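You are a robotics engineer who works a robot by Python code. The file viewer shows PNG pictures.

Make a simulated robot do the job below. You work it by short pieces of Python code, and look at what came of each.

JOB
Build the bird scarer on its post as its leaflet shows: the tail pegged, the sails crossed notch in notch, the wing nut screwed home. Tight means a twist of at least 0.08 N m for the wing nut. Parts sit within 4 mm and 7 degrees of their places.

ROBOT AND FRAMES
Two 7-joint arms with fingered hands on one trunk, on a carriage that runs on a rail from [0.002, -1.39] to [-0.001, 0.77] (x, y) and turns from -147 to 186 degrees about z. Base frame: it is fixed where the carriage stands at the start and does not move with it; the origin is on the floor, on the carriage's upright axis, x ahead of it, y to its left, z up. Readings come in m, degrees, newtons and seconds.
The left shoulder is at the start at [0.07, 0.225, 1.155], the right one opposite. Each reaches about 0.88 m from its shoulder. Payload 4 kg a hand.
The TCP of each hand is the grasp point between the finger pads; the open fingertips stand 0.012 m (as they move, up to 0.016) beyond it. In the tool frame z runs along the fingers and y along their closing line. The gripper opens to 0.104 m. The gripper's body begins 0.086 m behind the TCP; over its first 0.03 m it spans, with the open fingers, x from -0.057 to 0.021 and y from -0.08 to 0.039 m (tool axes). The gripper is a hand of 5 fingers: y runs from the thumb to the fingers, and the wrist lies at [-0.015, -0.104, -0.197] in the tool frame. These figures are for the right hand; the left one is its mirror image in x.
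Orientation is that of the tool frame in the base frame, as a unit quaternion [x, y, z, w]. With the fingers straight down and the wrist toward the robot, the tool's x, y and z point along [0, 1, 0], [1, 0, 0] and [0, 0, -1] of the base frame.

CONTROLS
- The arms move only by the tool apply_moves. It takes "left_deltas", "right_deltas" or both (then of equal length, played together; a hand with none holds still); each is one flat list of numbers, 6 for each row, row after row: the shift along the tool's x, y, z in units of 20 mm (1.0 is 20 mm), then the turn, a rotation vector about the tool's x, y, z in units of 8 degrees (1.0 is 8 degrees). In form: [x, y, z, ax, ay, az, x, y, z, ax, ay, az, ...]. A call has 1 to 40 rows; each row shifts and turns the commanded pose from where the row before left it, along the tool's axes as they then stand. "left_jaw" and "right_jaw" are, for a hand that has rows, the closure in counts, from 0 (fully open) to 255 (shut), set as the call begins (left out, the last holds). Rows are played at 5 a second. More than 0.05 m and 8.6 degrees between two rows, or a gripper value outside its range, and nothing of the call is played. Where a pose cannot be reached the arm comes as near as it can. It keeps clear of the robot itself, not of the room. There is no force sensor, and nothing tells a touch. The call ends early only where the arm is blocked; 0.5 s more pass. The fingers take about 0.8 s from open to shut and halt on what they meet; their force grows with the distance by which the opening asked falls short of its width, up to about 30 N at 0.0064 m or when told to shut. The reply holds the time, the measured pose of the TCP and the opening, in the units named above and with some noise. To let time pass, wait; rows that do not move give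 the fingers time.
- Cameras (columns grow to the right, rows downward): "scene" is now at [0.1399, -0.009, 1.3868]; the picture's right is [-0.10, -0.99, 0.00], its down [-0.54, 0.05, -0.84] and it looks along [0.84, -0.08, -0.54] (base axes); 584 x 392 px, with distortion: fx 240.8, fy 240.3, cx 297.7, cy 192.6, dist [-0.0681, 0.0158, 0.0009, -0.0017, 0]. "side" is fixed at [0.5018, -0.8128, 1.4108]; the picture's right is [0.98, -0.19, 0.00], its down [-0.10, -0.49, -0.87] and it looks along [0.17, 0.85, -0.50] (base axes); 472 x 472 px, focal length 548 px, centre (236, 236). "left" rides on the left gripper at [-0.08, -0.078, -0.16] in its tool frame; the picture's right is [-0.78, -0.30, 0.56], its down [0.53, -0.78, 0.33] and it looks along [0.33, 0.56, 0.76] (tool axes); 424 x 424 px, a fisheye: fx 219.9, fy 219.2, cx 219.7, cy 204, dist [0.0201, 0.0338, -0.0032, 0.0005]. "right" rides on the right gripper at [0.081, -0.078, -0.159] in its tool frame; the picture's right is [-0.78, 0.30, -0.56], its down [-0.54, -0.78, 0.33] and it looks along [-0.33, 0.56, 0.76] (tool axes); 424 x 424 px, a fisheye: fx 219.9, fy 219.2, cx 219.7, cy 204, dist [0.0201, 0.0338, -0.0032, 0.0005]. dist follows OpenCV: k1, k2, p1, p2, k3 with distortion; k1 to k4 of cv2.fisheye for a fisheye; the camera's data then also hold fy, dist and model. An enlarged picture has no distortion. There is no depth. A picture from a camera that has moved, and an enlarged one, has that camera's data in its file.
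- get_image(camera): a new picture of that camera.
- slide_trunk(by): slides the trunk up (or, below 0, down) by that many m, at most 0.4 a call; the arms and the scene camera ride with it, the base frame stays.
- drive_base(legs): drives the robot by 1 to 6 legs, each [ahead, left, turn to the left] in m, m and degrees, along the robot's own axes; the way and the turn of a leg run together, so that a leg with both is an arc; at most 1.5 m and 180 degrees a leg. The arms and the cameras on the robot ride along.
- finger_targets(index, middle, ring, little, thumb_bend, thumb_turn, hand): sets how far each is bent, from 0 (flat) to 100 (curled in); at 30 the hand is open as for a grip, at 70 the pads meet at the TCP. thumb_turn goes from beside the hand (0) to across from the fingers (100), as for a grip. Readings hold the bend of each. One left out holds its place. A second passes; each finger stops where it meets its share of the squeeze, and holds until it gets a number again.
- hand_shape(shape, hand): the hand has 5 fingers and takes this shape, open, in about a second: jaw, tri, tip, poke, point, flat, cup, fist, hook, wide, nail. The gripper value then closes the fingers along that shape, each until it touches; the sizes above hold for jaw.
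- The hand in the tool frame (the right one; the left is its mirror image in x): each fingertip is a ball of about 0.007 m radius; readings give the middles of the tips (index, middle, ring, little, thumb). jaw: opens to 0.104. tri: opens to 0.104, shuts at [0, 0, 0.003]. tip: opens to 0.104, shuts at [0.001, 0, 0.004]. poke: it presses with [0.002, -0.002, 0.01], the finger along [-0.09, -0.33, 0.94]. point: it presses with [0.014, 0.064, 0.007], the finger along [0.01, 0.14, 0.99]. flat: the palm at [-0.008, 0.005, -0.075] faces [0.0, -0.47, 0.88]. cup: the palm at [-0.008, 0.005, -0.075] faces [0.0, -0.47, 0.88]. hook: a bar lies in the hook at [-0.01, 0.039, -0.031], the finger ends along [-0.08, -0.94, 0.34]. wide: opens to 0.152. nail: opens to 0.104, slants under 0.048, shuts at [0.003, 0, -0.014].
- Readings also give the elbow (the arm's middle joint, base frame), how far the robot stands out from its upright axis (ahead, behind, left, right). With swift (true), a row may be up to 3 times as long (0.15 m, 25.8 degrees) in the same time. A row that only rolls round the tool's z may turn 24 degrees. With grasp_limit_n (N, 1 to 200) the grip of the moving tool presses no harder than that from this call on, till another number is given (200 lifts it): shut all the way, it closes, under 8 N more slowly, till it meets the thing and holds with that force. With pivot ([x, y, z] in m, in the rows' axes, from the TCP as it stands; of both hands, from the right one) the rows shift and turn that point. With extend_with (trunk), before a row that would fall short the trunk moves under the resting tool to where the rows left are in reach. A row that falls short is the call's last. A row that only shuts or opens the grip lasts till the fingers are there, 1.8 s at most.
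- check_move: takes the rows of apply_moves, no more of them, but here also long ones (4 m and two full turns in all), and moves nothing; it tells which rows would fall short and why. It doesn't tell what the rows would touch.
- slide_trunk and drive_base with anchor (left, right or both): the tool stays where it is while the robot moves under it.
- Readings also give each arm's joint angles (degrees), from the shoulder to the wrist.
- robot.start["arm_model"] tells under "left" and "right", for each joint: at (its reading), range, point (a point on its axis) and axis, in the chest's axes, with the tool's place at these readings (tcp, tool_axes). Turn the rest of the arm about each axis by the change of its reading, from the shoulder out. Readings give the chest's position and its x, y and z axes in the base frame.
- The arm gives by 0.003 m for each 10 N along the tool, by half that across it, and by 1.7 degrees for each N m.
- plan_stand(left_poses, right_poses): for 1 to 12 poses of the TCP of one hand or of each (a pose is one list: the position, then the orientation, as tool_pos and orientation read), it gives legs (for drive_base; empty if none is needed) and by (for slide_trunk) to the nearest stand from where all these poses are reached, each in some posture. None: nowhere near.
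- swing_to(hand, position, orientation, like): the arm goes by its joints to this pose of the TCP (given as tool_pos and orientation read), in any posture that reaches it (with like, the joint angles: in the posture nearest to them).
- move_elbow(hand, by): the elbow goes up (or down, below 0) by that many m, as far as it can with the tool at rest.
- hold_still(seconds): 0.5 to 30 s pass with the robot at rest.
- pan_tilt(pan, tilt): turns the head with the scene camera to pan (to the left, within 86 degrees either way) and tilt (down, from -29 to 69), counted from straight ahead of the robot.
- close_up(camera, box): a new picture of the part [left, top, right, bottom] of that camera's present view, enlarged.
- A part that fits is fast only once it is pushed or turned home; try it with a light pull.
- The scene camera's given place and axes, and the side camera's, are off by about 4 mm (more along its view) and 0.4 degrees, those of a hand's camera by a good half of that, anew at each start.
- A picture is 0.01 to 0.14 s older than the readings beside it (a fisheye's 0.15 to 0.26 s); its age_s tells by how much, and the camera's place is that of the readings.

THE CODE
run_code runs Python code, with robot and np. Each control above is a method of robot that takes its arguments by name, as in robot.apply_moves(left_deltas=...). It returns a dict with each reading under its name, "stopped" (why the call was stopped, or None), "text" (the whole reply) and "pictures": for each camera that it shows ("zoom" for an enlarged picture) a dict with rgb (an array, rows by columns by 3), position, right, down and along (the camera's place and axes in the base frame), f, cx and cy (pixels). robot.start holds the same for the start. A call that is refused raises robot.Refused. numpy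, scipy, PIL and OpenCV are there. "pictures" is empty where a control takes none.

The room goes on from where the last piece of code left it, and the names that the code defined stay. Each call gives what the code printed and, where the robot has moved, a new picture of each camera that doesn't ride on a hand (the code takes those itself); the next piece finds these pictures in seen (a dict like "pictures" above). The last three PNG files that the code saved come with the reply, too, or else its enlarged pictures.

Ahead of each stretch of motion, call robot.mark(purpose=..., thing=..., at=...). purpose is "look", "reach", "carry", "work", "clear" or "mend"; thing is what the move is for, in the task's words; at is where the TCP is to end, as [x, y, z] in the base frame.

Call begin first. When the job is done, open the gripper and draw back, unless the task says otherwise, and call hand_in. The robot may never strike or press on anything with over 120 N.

Request:
begin()

```text
The code runs in /workdir/runs/start0.
t: 0.0
left_tool_pos: [0.5727, 0.2518, 1.0897]
left_orientation: [0.708, 0.707, 0.0, 0.0]
left_gripper_width: 0.1034
left_shape: jaw
left_bend: [30.0, 30.0, 30.0, 30.0, 30.0, 97.0]
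left_fingertips: [[-0.0058, 0.0578, 0.0025], [0.0104, 0.0591, 0.0039], [0.0283, 0.06, -0.0002], [0.0429, 0.0574, -0.0185], [0.0001, -0.0587, 0.0019]]
left_joint angles: [68.3, 43.7, -35.5, 107.9, 54.3, -105.4, 39.4]
left_elbow: [0.3111, 0.455, 1.0746]
right_tool_pos: [0.4704, -0.2623, 1.1271]
right_orientation: [0.707, 0.707, 0.0, 0.0]
right_gripper_width: 0.1036
right_shape: jaw
right_bend: [30.0, 30.0, 30.0, 30.0, 30.0, 97.0]
right_fingertips: [[0.0055, 0.0579, 0.0032], [-0.0113, 0.0593, 0.0037], [-0.0275, 0.0591, -0.0002], [-0.0426, 0.0569, -0.0192], [-0.0004, -0.0588, 0.0021]]
right_joint angles: [75.6, 56.8, -36.6, 124.1, -108.0, 109.4, -128.4]
right_elbow: [0.2604, -0.501, 1.119]
trunk travel left (down, up): [-0.65, 0.29]
robot x, y, heading: [-0.0015, 0.0026, 0.1]
stands out: [0.648, 0.228, 0.99, 1.611]
chest position: [-0.0003, -0.0001, 1.1548]
chest axes: [[1.0, 0.0, 0.0], [0.0, 1.0, 0.0], [0.0, 0.0, 1.0]]
head pan, tilt: [-5.7, 32.6]
at 0 s; pictures: scene, side
```

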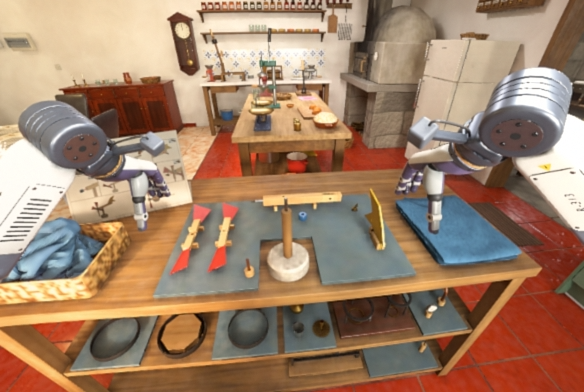

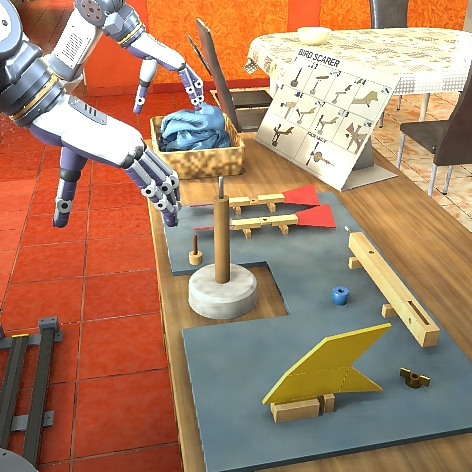

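```python
import numpy as np
from PIL import Image
print(robot.start.keys())
print(robot.start['arm_model'])
r=robot.close_up(camera='side',box=[255,45,405,195])
z=r['pictures']['zoom']; print(z['rgb'].shape,{k:v for k,v in z.items() if k!='rgb'})
Image.fromarray(z['rgb']).save('leaf.png')
```

```text
dict_keys(['stopped', 'text', 't', 'left_tool_pos', 'left_orientation', 'left_gripper_width', 'left_shape', 'left_bend', 'left_fingertips', 'left_joint angles', 'left_elbow', 'right_tool_pos', 'right_orientation', 'right_gripper_width', 'right_shape', 'right_bend', 'right_fingertips', 'right_joint angles', 'right_elbow', 'trunk travel left (down, up)', 'robot x, y, heading', 'stands out', 'chest position', 'chest axes', 'head pan, tilt', 'pictures', 'arm_model'])
{'left': {'at': [68.34, 43.73, -35.52, 107.91, 54.28, -105.45, 39.43], 'range': [[-66.0, 170.0], [-23.0, 147.0], [-147.0, 147.0], [2.0, 144.0], [-164.0, 164.0], [-115.0, 115.0], [-172.0, 172.0]], 'point': [[0.07, 0.155, 0.0], [0.07, 0.225, 0.0], [0.1385, 0.2955, -0.0272], [0.3118, 0.4516, -0.0785], [0.3732, 0.3995, -0.0122], [0.4677, 0.2664, 0.1316], [0.5008, 0.2664, 0.0877]], 'axis': [[0.0, -1.0, 0.0], [0.3691, 0.0, 0.9294], [-0.6715, -0.6913, 0.2667], [0.3085, -0.5881, -0.7476], [-0.4345, 0.612, -0.6608], [-0.5069, -0.7726, -0.3823], [-0.6019, -0.0003, 0.7986]], 'slides': [False, False, False, False, False, False, False], 'tcp': [0.5722, 0.2514, -0.0656], 'tool_axes': [[-0.0004, 1.0, 0.0001], [1.0, 0.0004, 0.0001], [0.0001, 0.0001, -1.0]]}, 'right': {'at': [75.6, 56.82, -36.6, 124.14, -108.02, 109.36, -128.37], 'range': [[-66.0, 170.0], [-23.0, 147.0], [-147.0, 147.0], [2.0, 144.0], [-164.0, 164.0], [-115.0, 115.0], [-172.0, 172.0]], 'point': [[0.07, -0.155, 0.0], [0.07, -0.225, 0.0], [0.124, -0.3104, -0.0139],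 [0.2639, -0.503, -0.0332], [0.3077, -0.4375, 0.0351], [0.366, -0.2765, 0.1694], [0.3991, -0.2765, 0.1255]], 'axis': [[0.0, -1.0, 0.0], [-0.2487, 0.0, -0.9686], [0.5301, -0.8369, -0.1361], [-0.5025, -0.4394, 0.7446], [0.2678, 0.7398, 0.6173], [-0.6263, 0.6205, -0.4719], [0.6019, 0.0002, -0.7986]], 'slides': [False, False, False, False, False, False, False], 'tcp': [0.4705, -0.2615, -0.0278], 'tool_axes': [[-0.0003, 1.0, 0.0], [1.0, 0.0003, 0.0001], [0.0001, 0.0, -1.0]]}}
(472, 472, 3) {'position': array([ 0.5018, -0.8128,  1.4108]), 'right': array([ 0.9814, -0.1919,  0.    ]), 'down': array([-0.096 , -0.491 , -0.8659]), 'along': array([ 0.1662,  0.8498, -0.5003]), 'f': 1723.7, 'cx': -59.8, 'cy': 601.0, 'age_s': 0.047}
at 0 s; pictures: leaf.png
```

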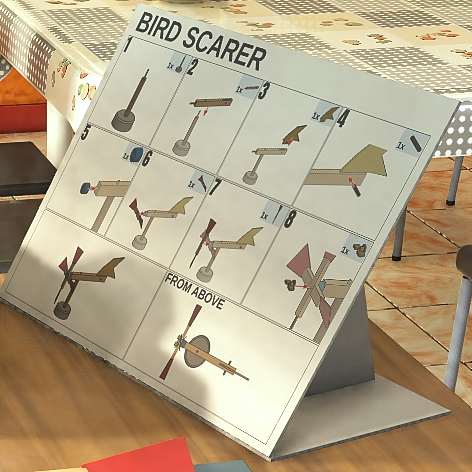

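```python
import cv2
def zoom(cam,box,name=None,scale=1):
    r=robot.close_up(camera=cam,box=box)
    z=r['pictures']['zoom']
    if name:
        im=Image.fromarray(z['rgb'])
        if scale!=1: im=im.resize((int(im.width*scale),int(im.height*scale)),Image.LANCZOS)
        im.save(name)
    return z
z1=zoom('side',[275,52,345,122],'a.png',2)
z2=zoom('side',[325,62,395,132],'b.png',2)
z3=zoom('side',[262,88,332,158],'c.png',2)
```

```text
at 0 s; pictures: a.png, b.png, c.png
```

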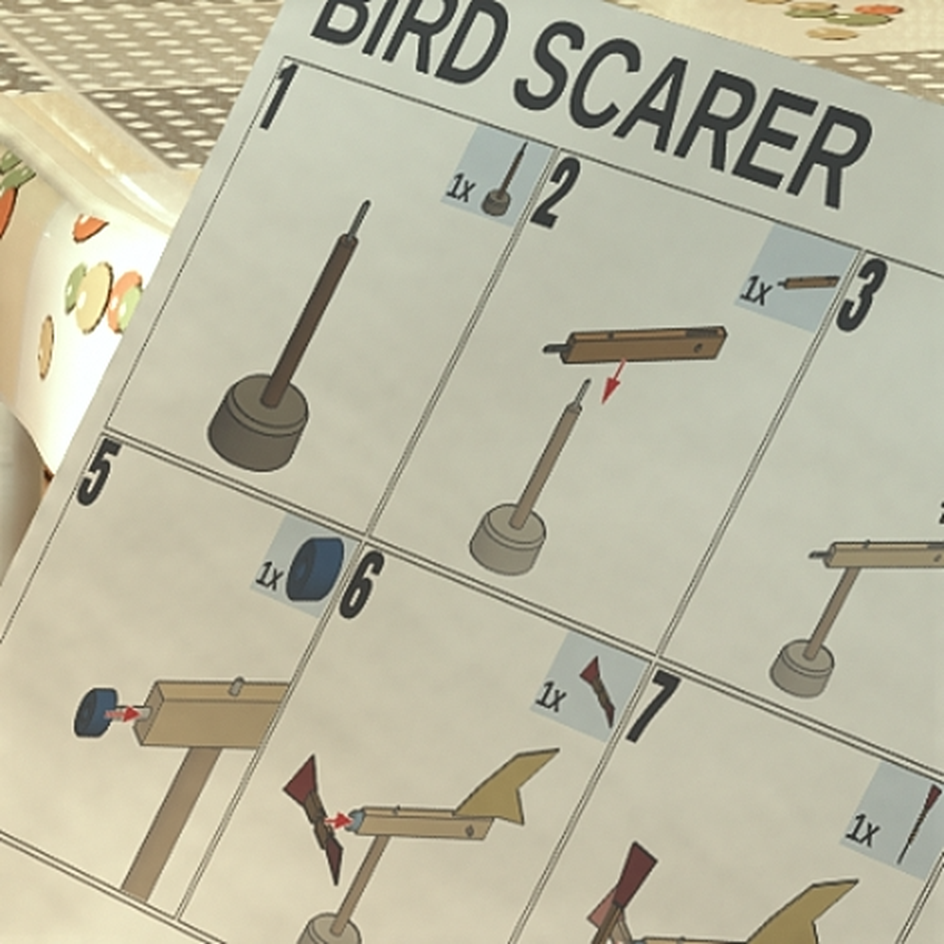

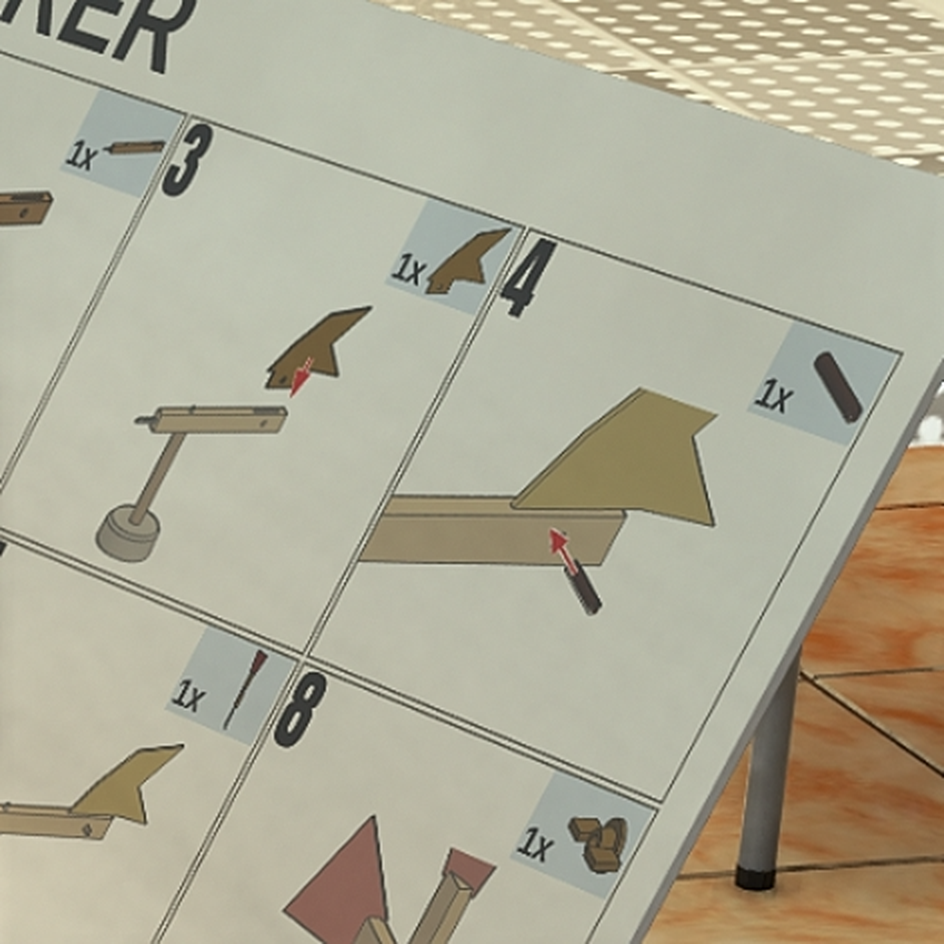

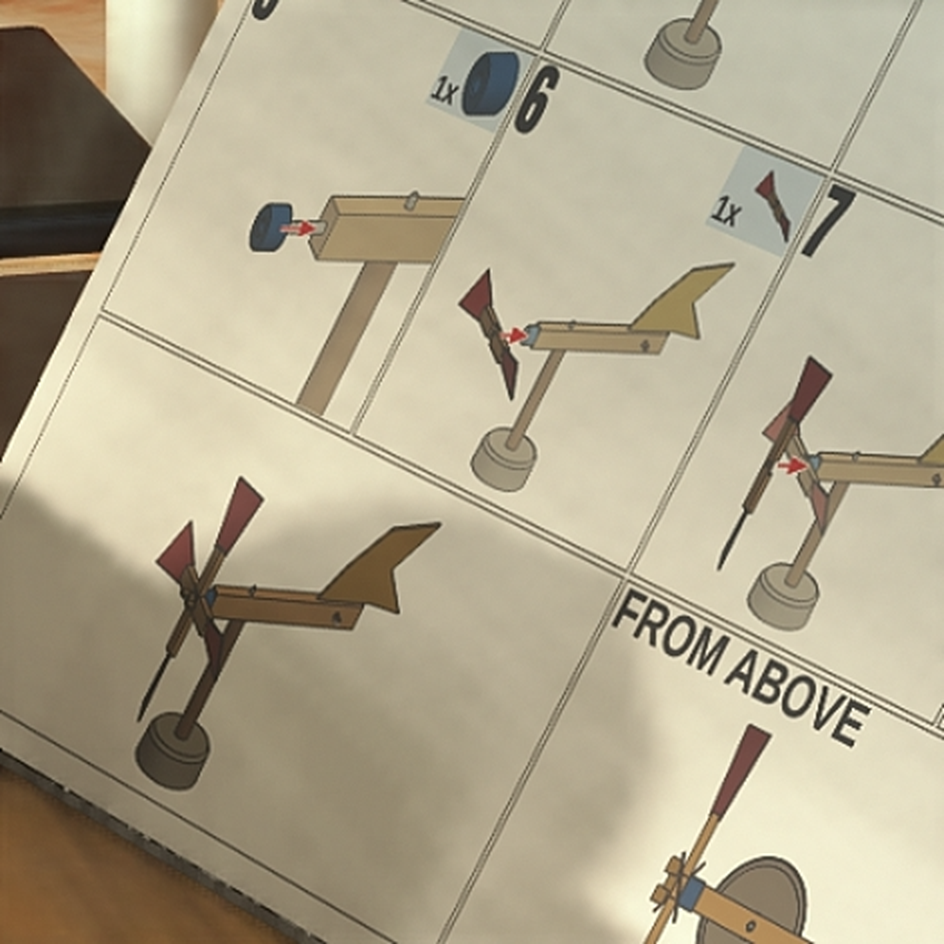

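```python
z1=zoom('side',[315,100,385,170],'a.png',2)
z2=zoom('side',[290,125,360,195],'b.png',2)
z3=zoom('scene',[60,125,200,225],'c.png',2)
```

```text
at 0 s; pictures: a.png, b.png, c.png
```

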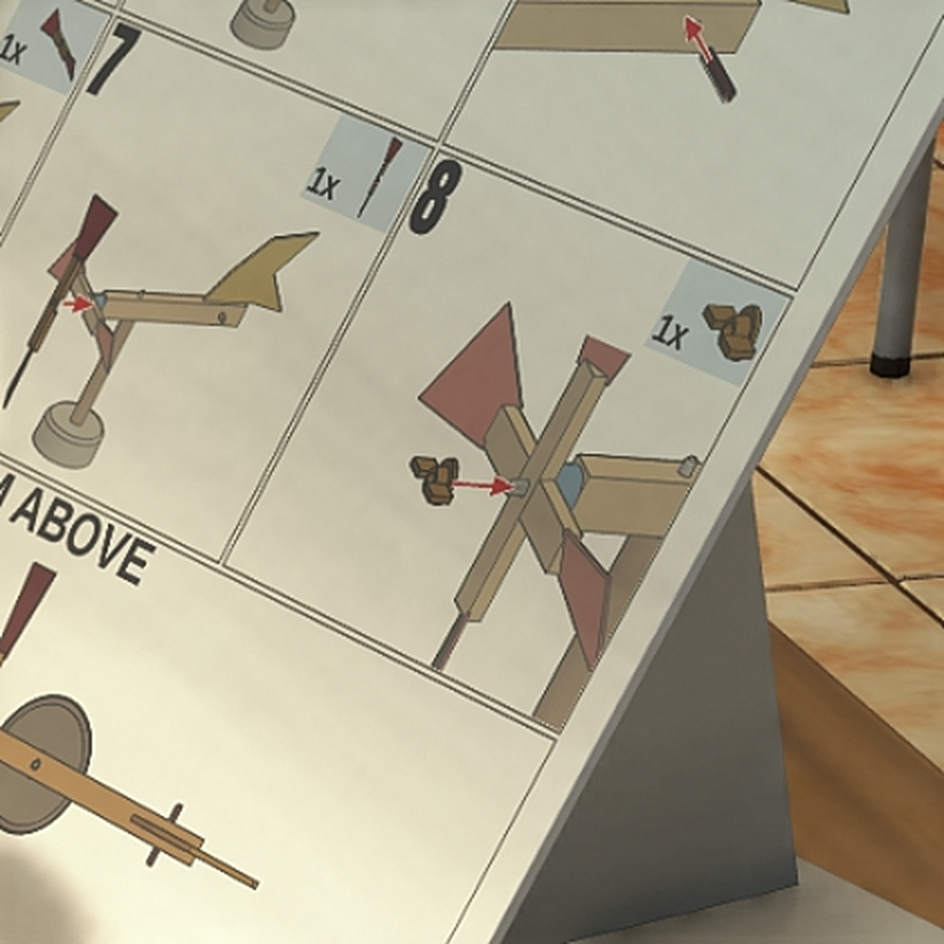

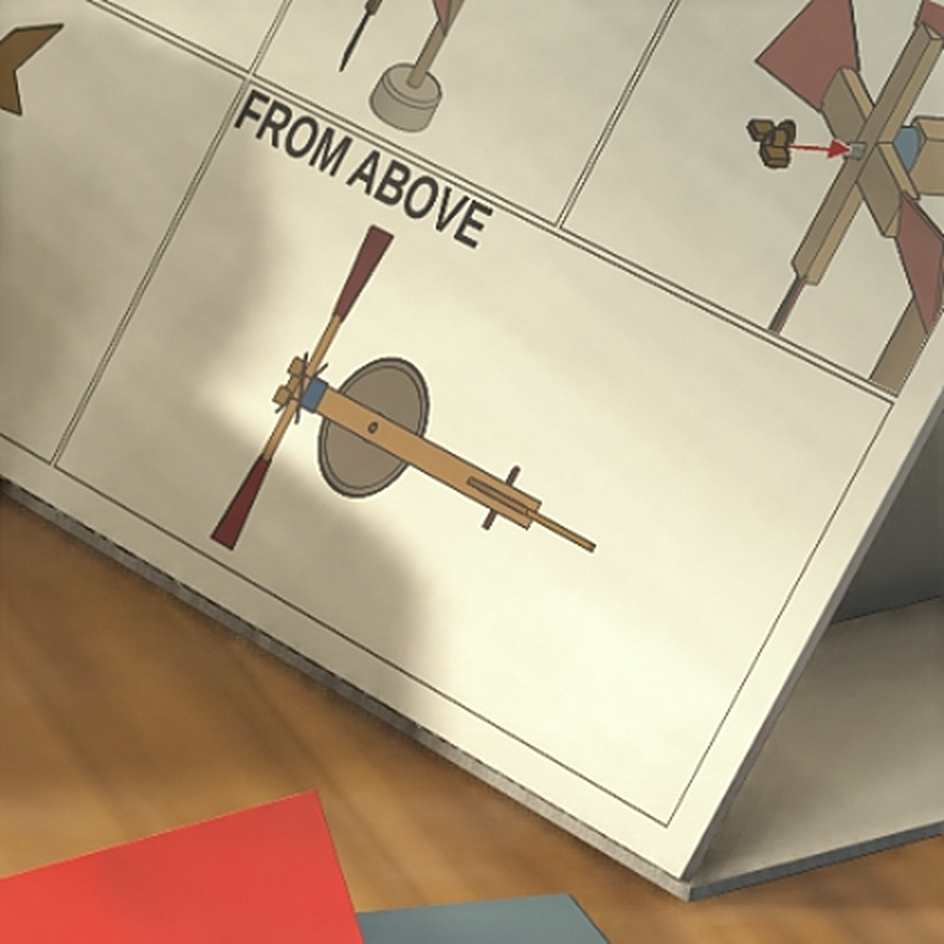

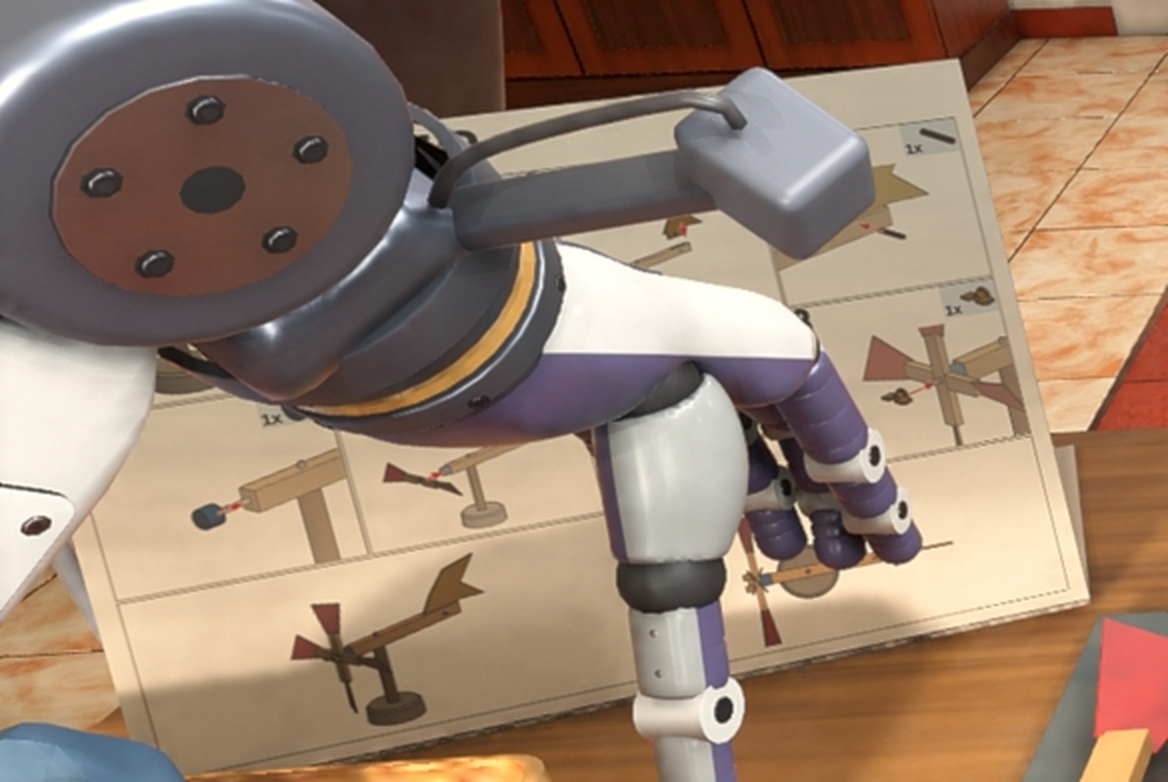

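```python
z1=zoom('scene',[150,175,430,305],'a.png',2)
z2=zoom('scene',[160,190,270,290],'b.png',2)
z3=zoom('scene',[245,180,355,254],'c.png',2)
```

```text
at 0 s; pictures: a.png, b.png, c.png
```

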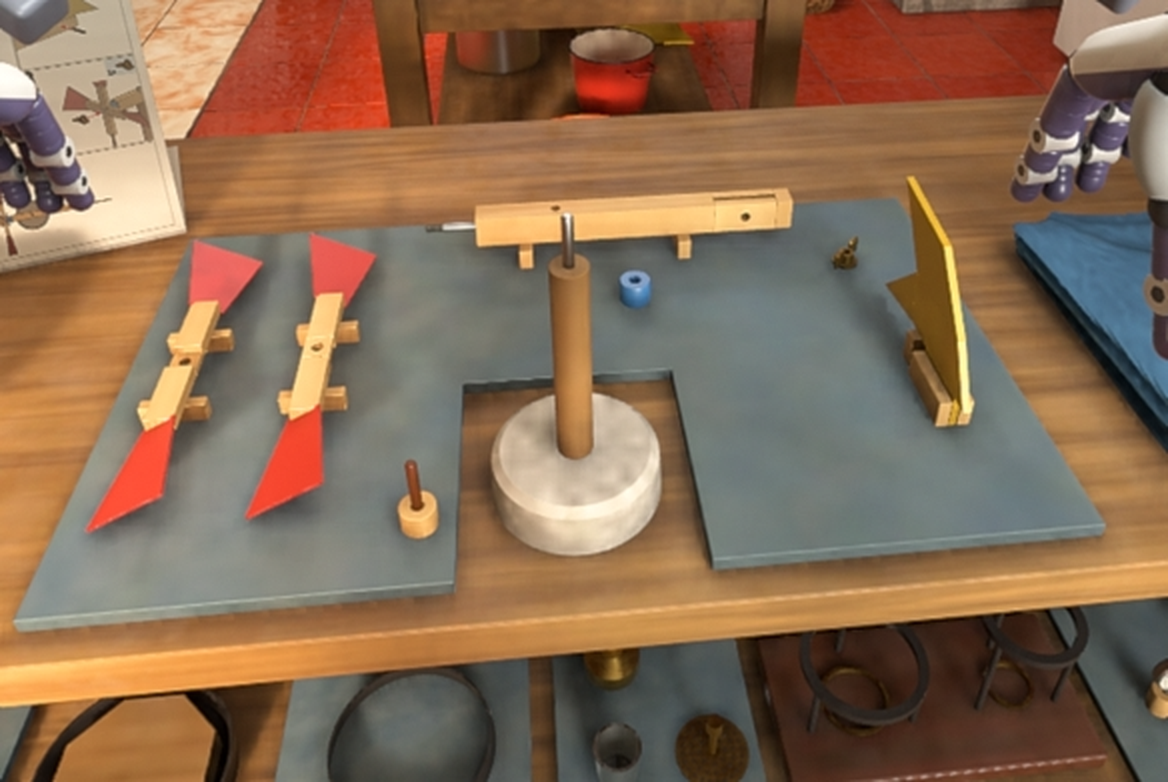

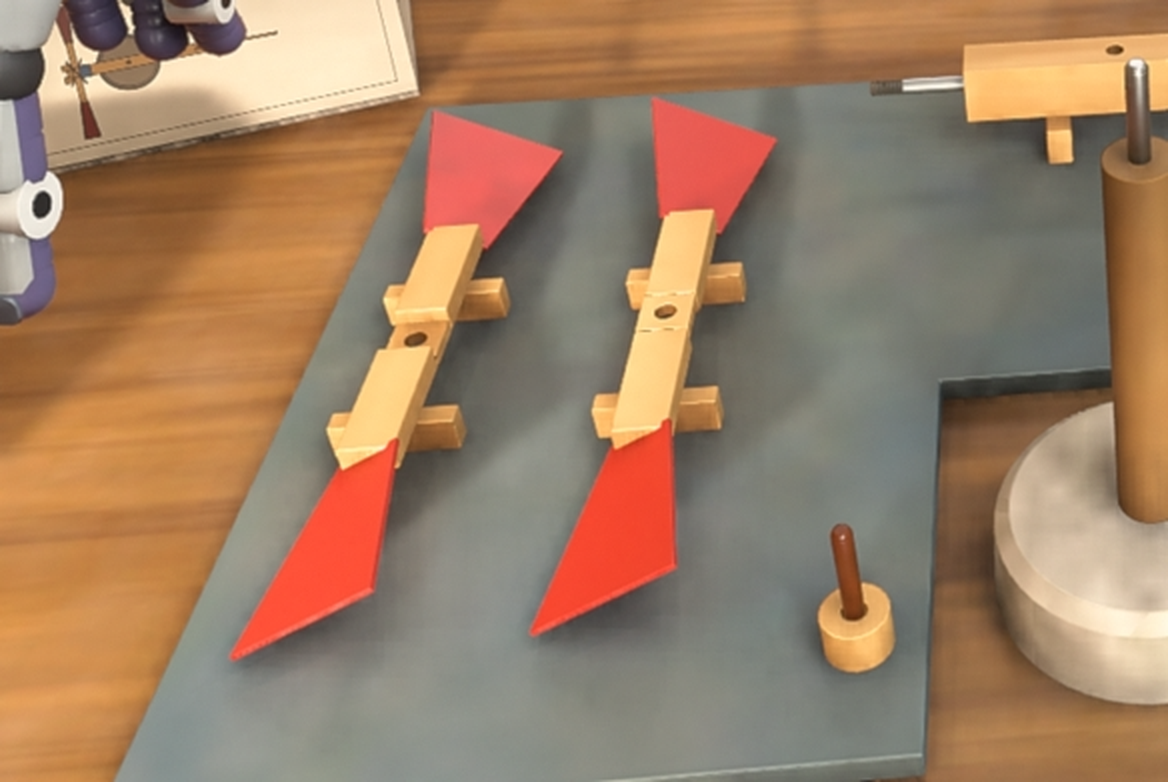

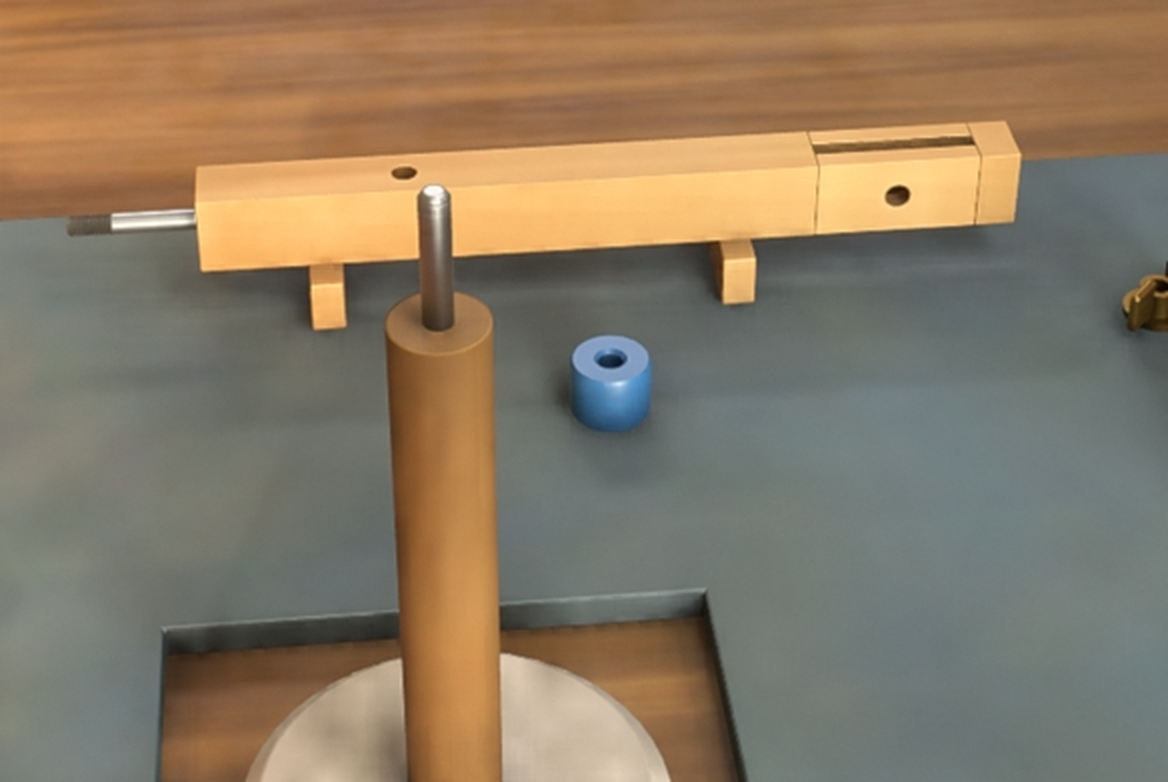

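```python
z1=zoom('side',[180,160,345,325],'a.png',2)
z2=zoom('side',[320,215,450,345],'b.png',2)
z3=zoom('side',[255,285,445,475],'c.png',2)
```

```text
Traceback (most recent call last):
  File "code5", line 4, in <module>
    z3=zoom('side',[255,285,445,475],'c.png',2)
  File "code2", line 4, in zoom
    r=robot.close_up(camera=cam,box=box)
Refused: 475 is not a number from 0 to 472
at 0 s; pictures: a.png, b.png
```

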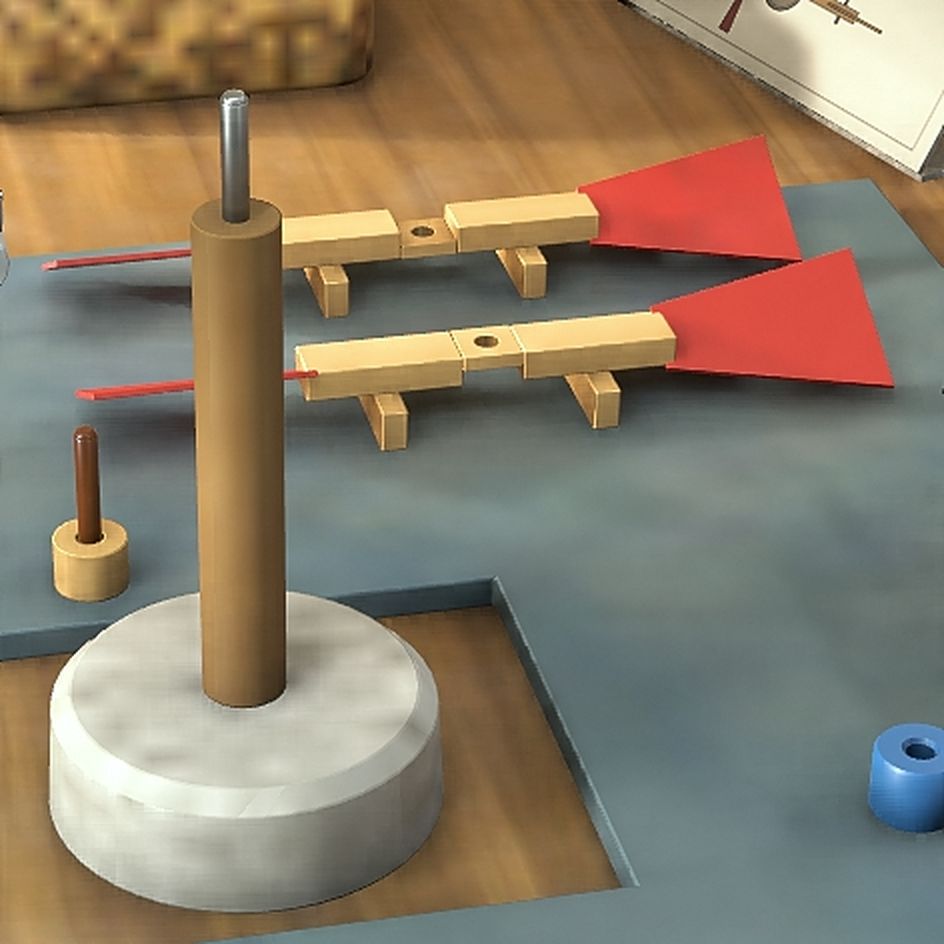

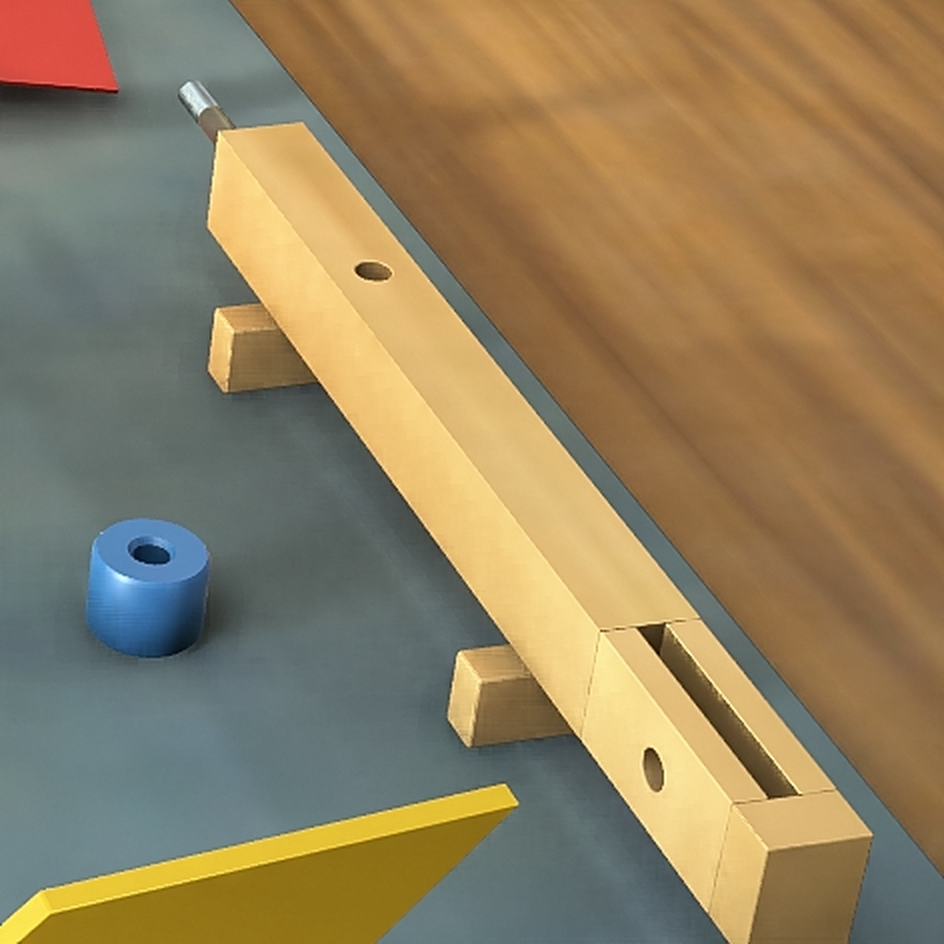

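```python
z1=zoom('side',[255,300,405,450],'a.png',2)
z2=zoom('side',[385,345,445,405],'b.png',2)
z3=zoom('scene',[330,180,420,260],'c.png',2)
```

```text
at 0 s; pictures: a.png, b.png, c.png
```

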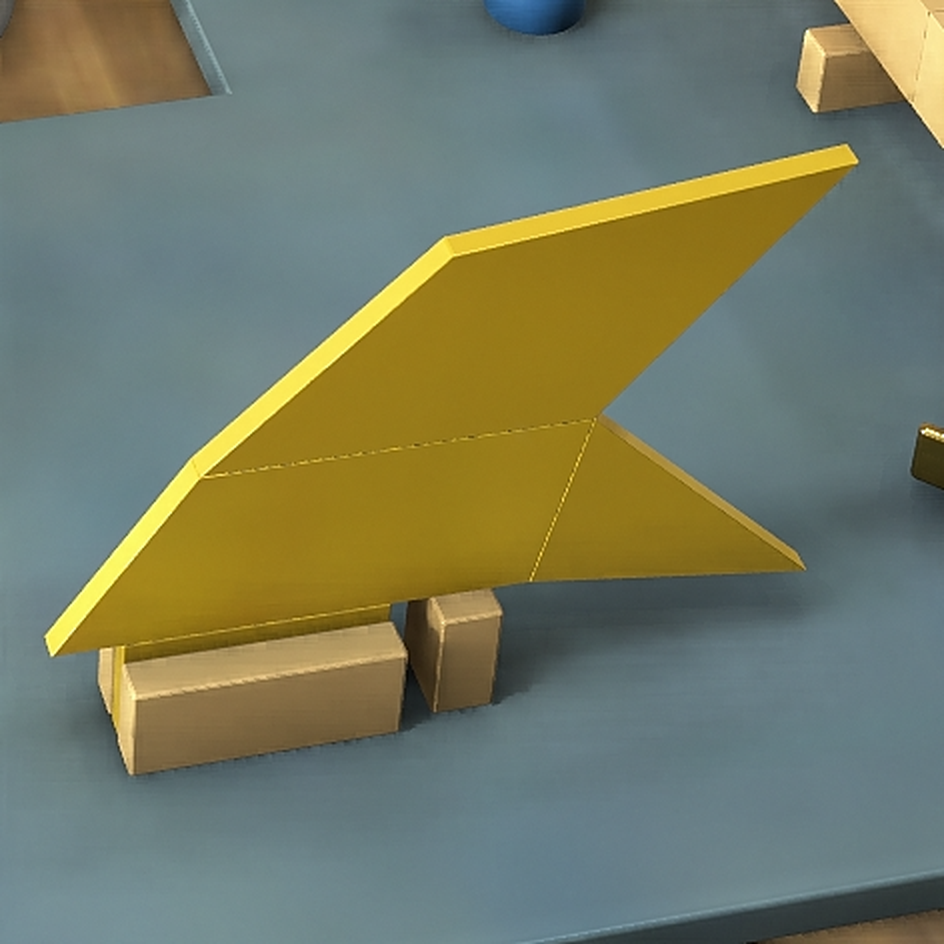

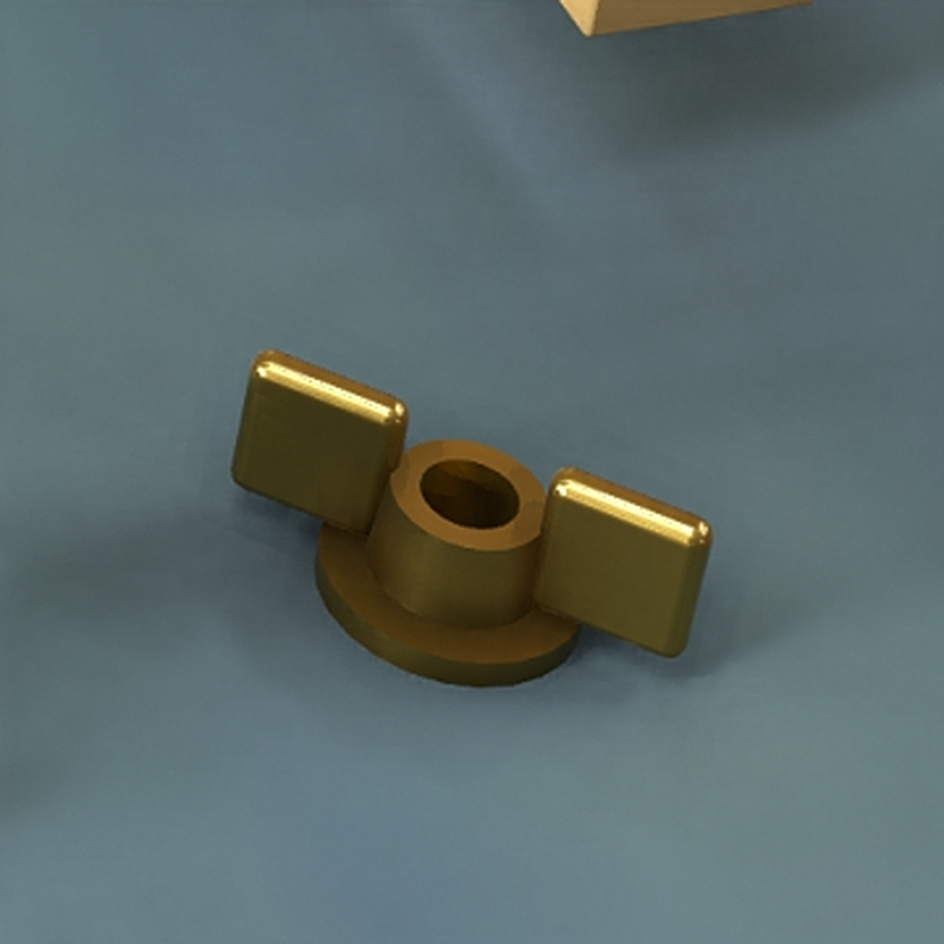

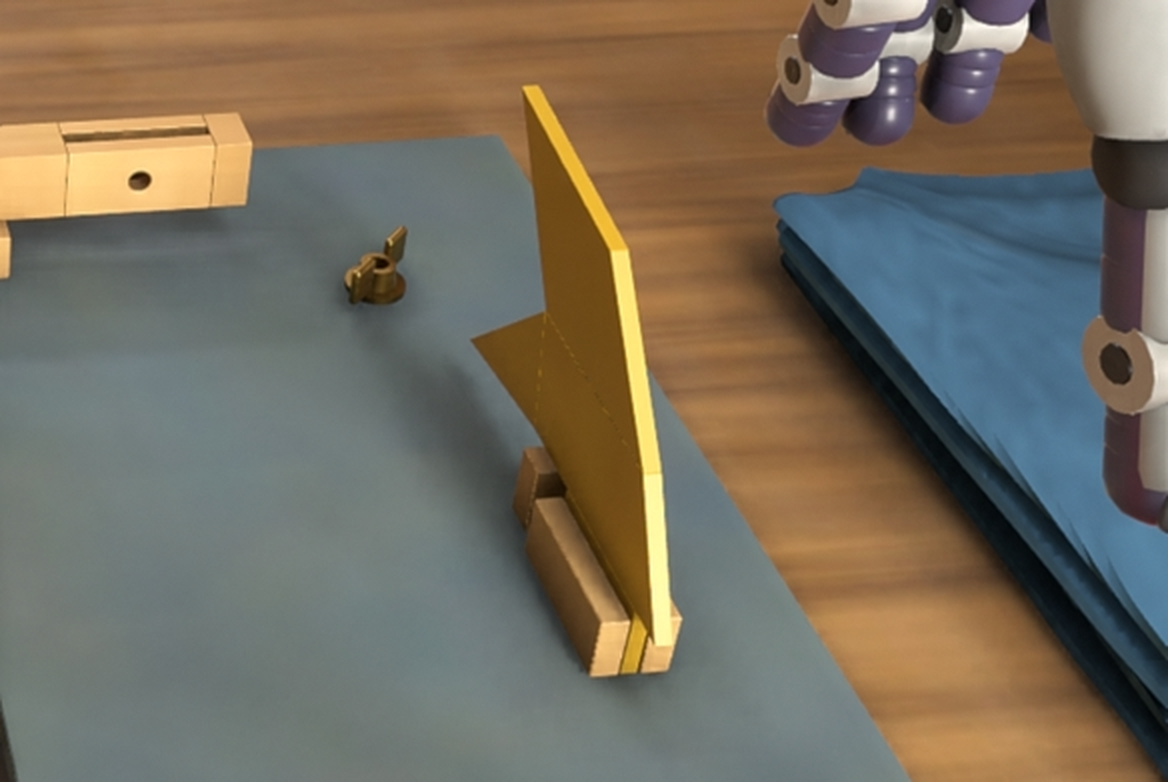

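```python
rl=robot.get_image(camera='left'); rr=robot.get_image(camera='right')
print(rl['text']); print(rl['pictures'].keys())
for r,n in((rl,'left'),(rr,'right')):
    p=r['pictures'][n]; print({k:v for k,v in p.items() if k!='rgb'})
    Image.fromarray(p['rgb']).resize((848,848),Image.LANCZOS).save(n+'.png')
print({k:v for k,v in robot.start['pictures']['scene'].items() if k!='rgb'})
```

```text
taken
dict_keys(['left'])
{'position': array([0.4938, 0.1707, 1.2482]), 'right': array([-0.2961, -0.7763, -0.5565]), 'down': array([-0.7768,  0.5347, -0.3325]), 'along': array([ 0.5558,  0.3339, -0.7614]), 'f': 219.9, 'cx': 219.7, 'cy': 204.0, 'fy': 219.2, 'dist': array([ 0.0201,  0.0338, -0.0032,  0.0005]), 'model': 'fisheye', 'age_s': 0.216}
{'position': array([ 0.3908, -0.1798,  1.2864]), 'right': array([ 0.2952, -0.7769,  0.5562]), 'down': array([-0.7773, -0.5338, -0.3331]), 'along': array([ 0.5556, -0.334 , -0.7614]), 'f': 219.9, 'cx': 219.7, 'cy': 204.0, 'fy': 219.2, 'dist': array([ 0.0201,  0.0338, -0.0032,  0.0005]), 'model': 'fisheye', 'age_s': 0.212}
{'position': array([ 0.1399, -0.009 ,  1.3868]), 'right': array([-0.1001, -0.995 ,  0.    ]), 'down': array([-0.5368,  0.054 , -0.842 ]), 'along': array([ 0.8378, -0.0843, -0.5395]), 'f': 240.8, 'cx': 297.7, 'cy': 192.6, 'fy': 240.3, 'dist': array([-0.0681,  0.0158,  0.0009, -0.0017,  0.    ]), 'model': 'radial', 'age_s': 0.055}
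at 0 s; pictures: left.png, right.png
```

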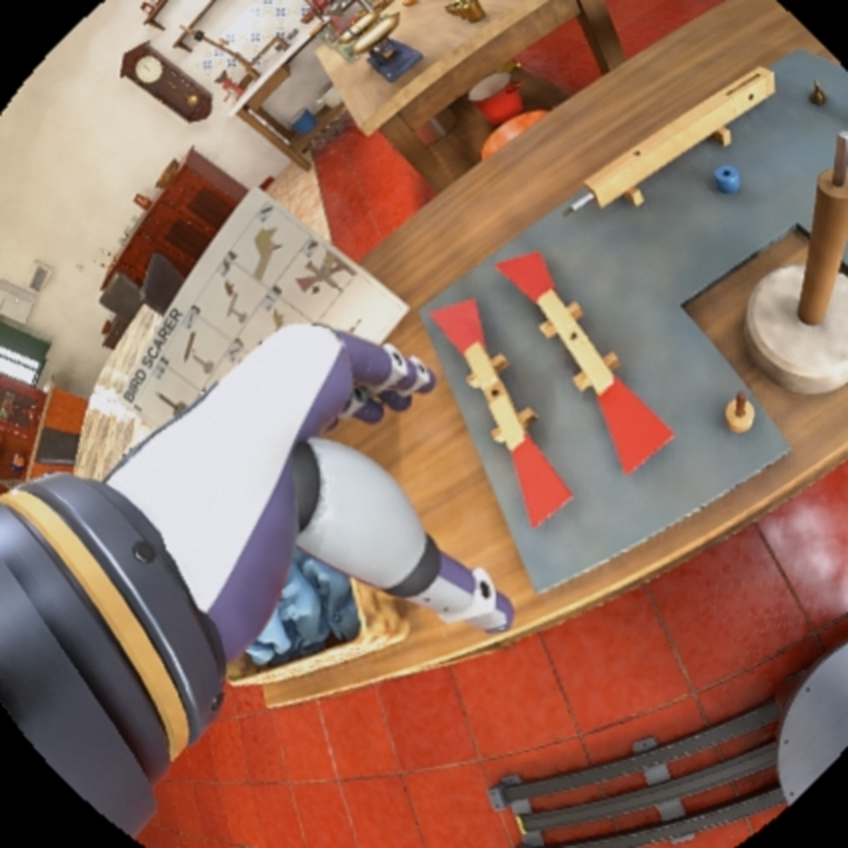

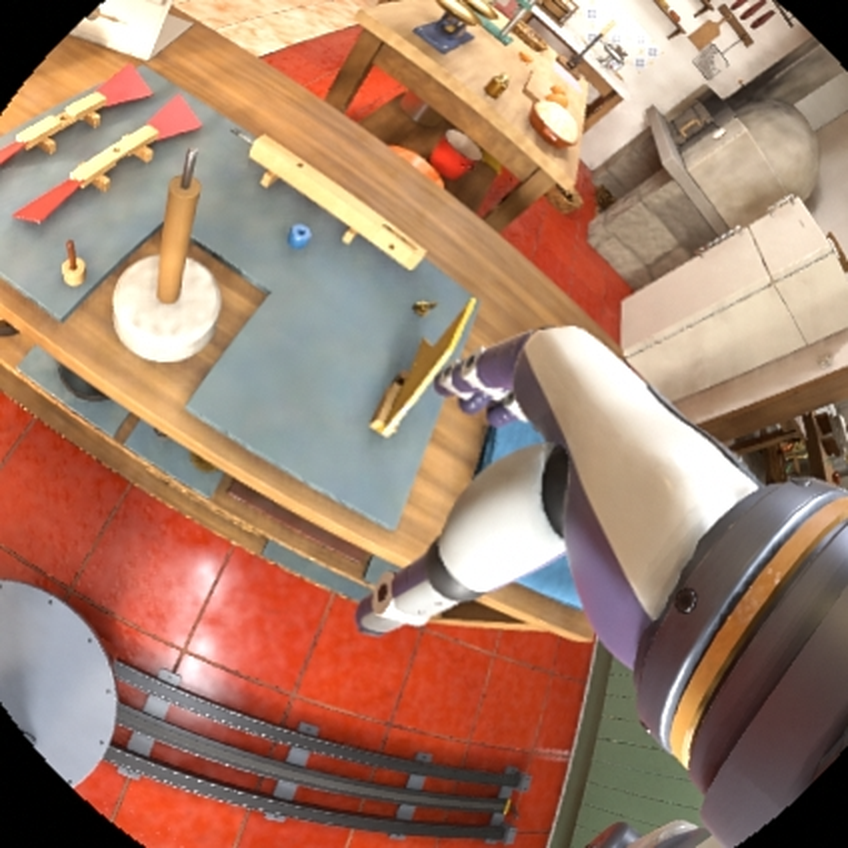

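```python
import numpy as np, cv2, pickle
from PIL import Image, ImageDraw
from scipy.spatial.transform import Rotation as Rot, Slerp
from scipy.optimize import least_squares
np.set_printoptions(precision=4,suppress=True,linewidth=150)
V={}   # views
def camR(p): 
    M=np.array([p['right'],p['down'],p['along']],float).T
    U,_,Vt=np.linalg.svd(M); return U@Vt
def snap(cam,box,vid,save=True,scale=2,grid=True):
    full=robot.get_image(camera=cam)['pictures'][cam]
    z=robot.close_up(camera=cam,box=[float(b) for b in box])['pictures']['zoom']
    v=dict(z); v['cam']=cam; v['scale']=scale; v['R']=camR(z); v['R0']=camR(full); v['pos']=np.array(z['position'],float); v['full']=full
    V[vid]=v
    if save: show(vid,grid=grid)
    return v
def show(vid,marks=None,grid=True,name=None):
    v=V[vid]; s=v['scale']
    im=Image.fromarray(v['rgb']); im=im.resize((im.width*s,im.height*s),Image.BICUBIC)
    d=ImageDraw.Draw(im)
    if grid:
        for x in range(0,im.width,100):
            d.line([x,0,x,8],fill=(255,255,255)); d.text((x+2,8),str(x),fill=(255,255,255))
        for y in range(0,im.height,100):
            d.line([0,y,8,y],fill=(255,255,255)); d.text((10,y),str(y),fill=(255,255,255))
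    if marks:
        for m in marks:
            x,y=m[:2]; d.line([x-5,y,x+5,y],fill=(0,255,0)); d.line([x,y-5,x,y+5],fill=(0,255,0))
            if len(m)>2: d.text((x+5,y+3),str(m[2]),fill=(0,255,0))
    im.save(name or vid+'.png')
v=snap('left',[200,10,424,234],'L0'); print({k:x for k,x in v.items() if k not in('rgb','full')})
v=snap('right',[0,10,250,260],'R0'); print({k:x for k,x in v.items() if k not in('rgb','full')})
v=snap('scene',[150,150,430,338],'S0'); print({k:x for k,x in v.items() if k not in('rgb','full')})
```

```text
{'position': array([0.4938, 0.1707, 1.2482]), 'right': array([-0.2961, -0.7763, -0.5565]), 'down': array([-0.7768,  0.5347, -0.3325]), 'along': array([ 0.5558,  0.3339, -0.7614]), 'f': 182.0, 'cx': 33.5, 'cy': 390.1, 'age_s': 0.216, 'cam': 'left', 'scale': 2, 'R': array([[-0.2961, -0.7768,  0.5557],
       [-0.7763,  0.5347,  0.3339],
       [-0.5565, -0.3325, -0.7614]]), 'R0': array([[-0.2961, -0.7768,  0.5557],
       [-0.7763,  0.5347,  0.3339],
       [-0.5565, -0.3325, -0.7614]]), 'pos': array([0.4938, 0.1707, 1.2482])}
{'position': array([ 0.3908, -0.1798,  1.2864]), 'right': array([ 0.2952, -0.7769,  0.5562]), 'down': array([-0.7773, -0.5338, -0.3331]), 'along': array([ 0.5556, -0.334 , -0.7614]), 'f': 168.5, 'cx': 361.1, 'cy': 361.1, 'age_s': 0.212, 'cam': 'right', 'scale': 2, 'R': array([[ 0.2952, -0.7773,  0.5556],
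       [-0.7769, -0.5338, -0.334 ],
       [ 0.5562, -0.3331, -0.7614]]), 'R0': array([[ 0.2952, -0.7773,  0.5556],
       [-0.7769, -0.5338, -0.334 ],
       [ 0.5562, -0.3331, -0.7614]]), 'pos': array([ 0.3908, -0.1798,  1.2864])}
{'position': array([ 0.1399, -0.009 ,  1.3868]), 'right': array([-0.1001, -0.995 ,  0.    ]), 'down': array([-0.5368,  0.054 , -0.842 ]), 'along': array([ 0.8378, -0.0843, -0.5395]), 'f': 481.2, 'cx': 307.1, 'cy': 87.6, 'age_s': 0.055, 'cam': 'scene', 'scale': 2, 'R': array([[-0.1001, -0.5368,  0.8378],
       [-0.995 ,  0.054 , -0.0843],
       [ 0.    , -0.842 , -0.5395]]), 'R0': array([[-0.1001, -0.5368,  0.8378],
       [-0.995 ,  0.054 , -0.0843],
       [ 0.    , -0.842 , -0.5395]]), 'pos': array([ 0.1399, -0.009 ,  1.3868])}
at 0 s; pictures: L0.png, R0.png, S0.png
```

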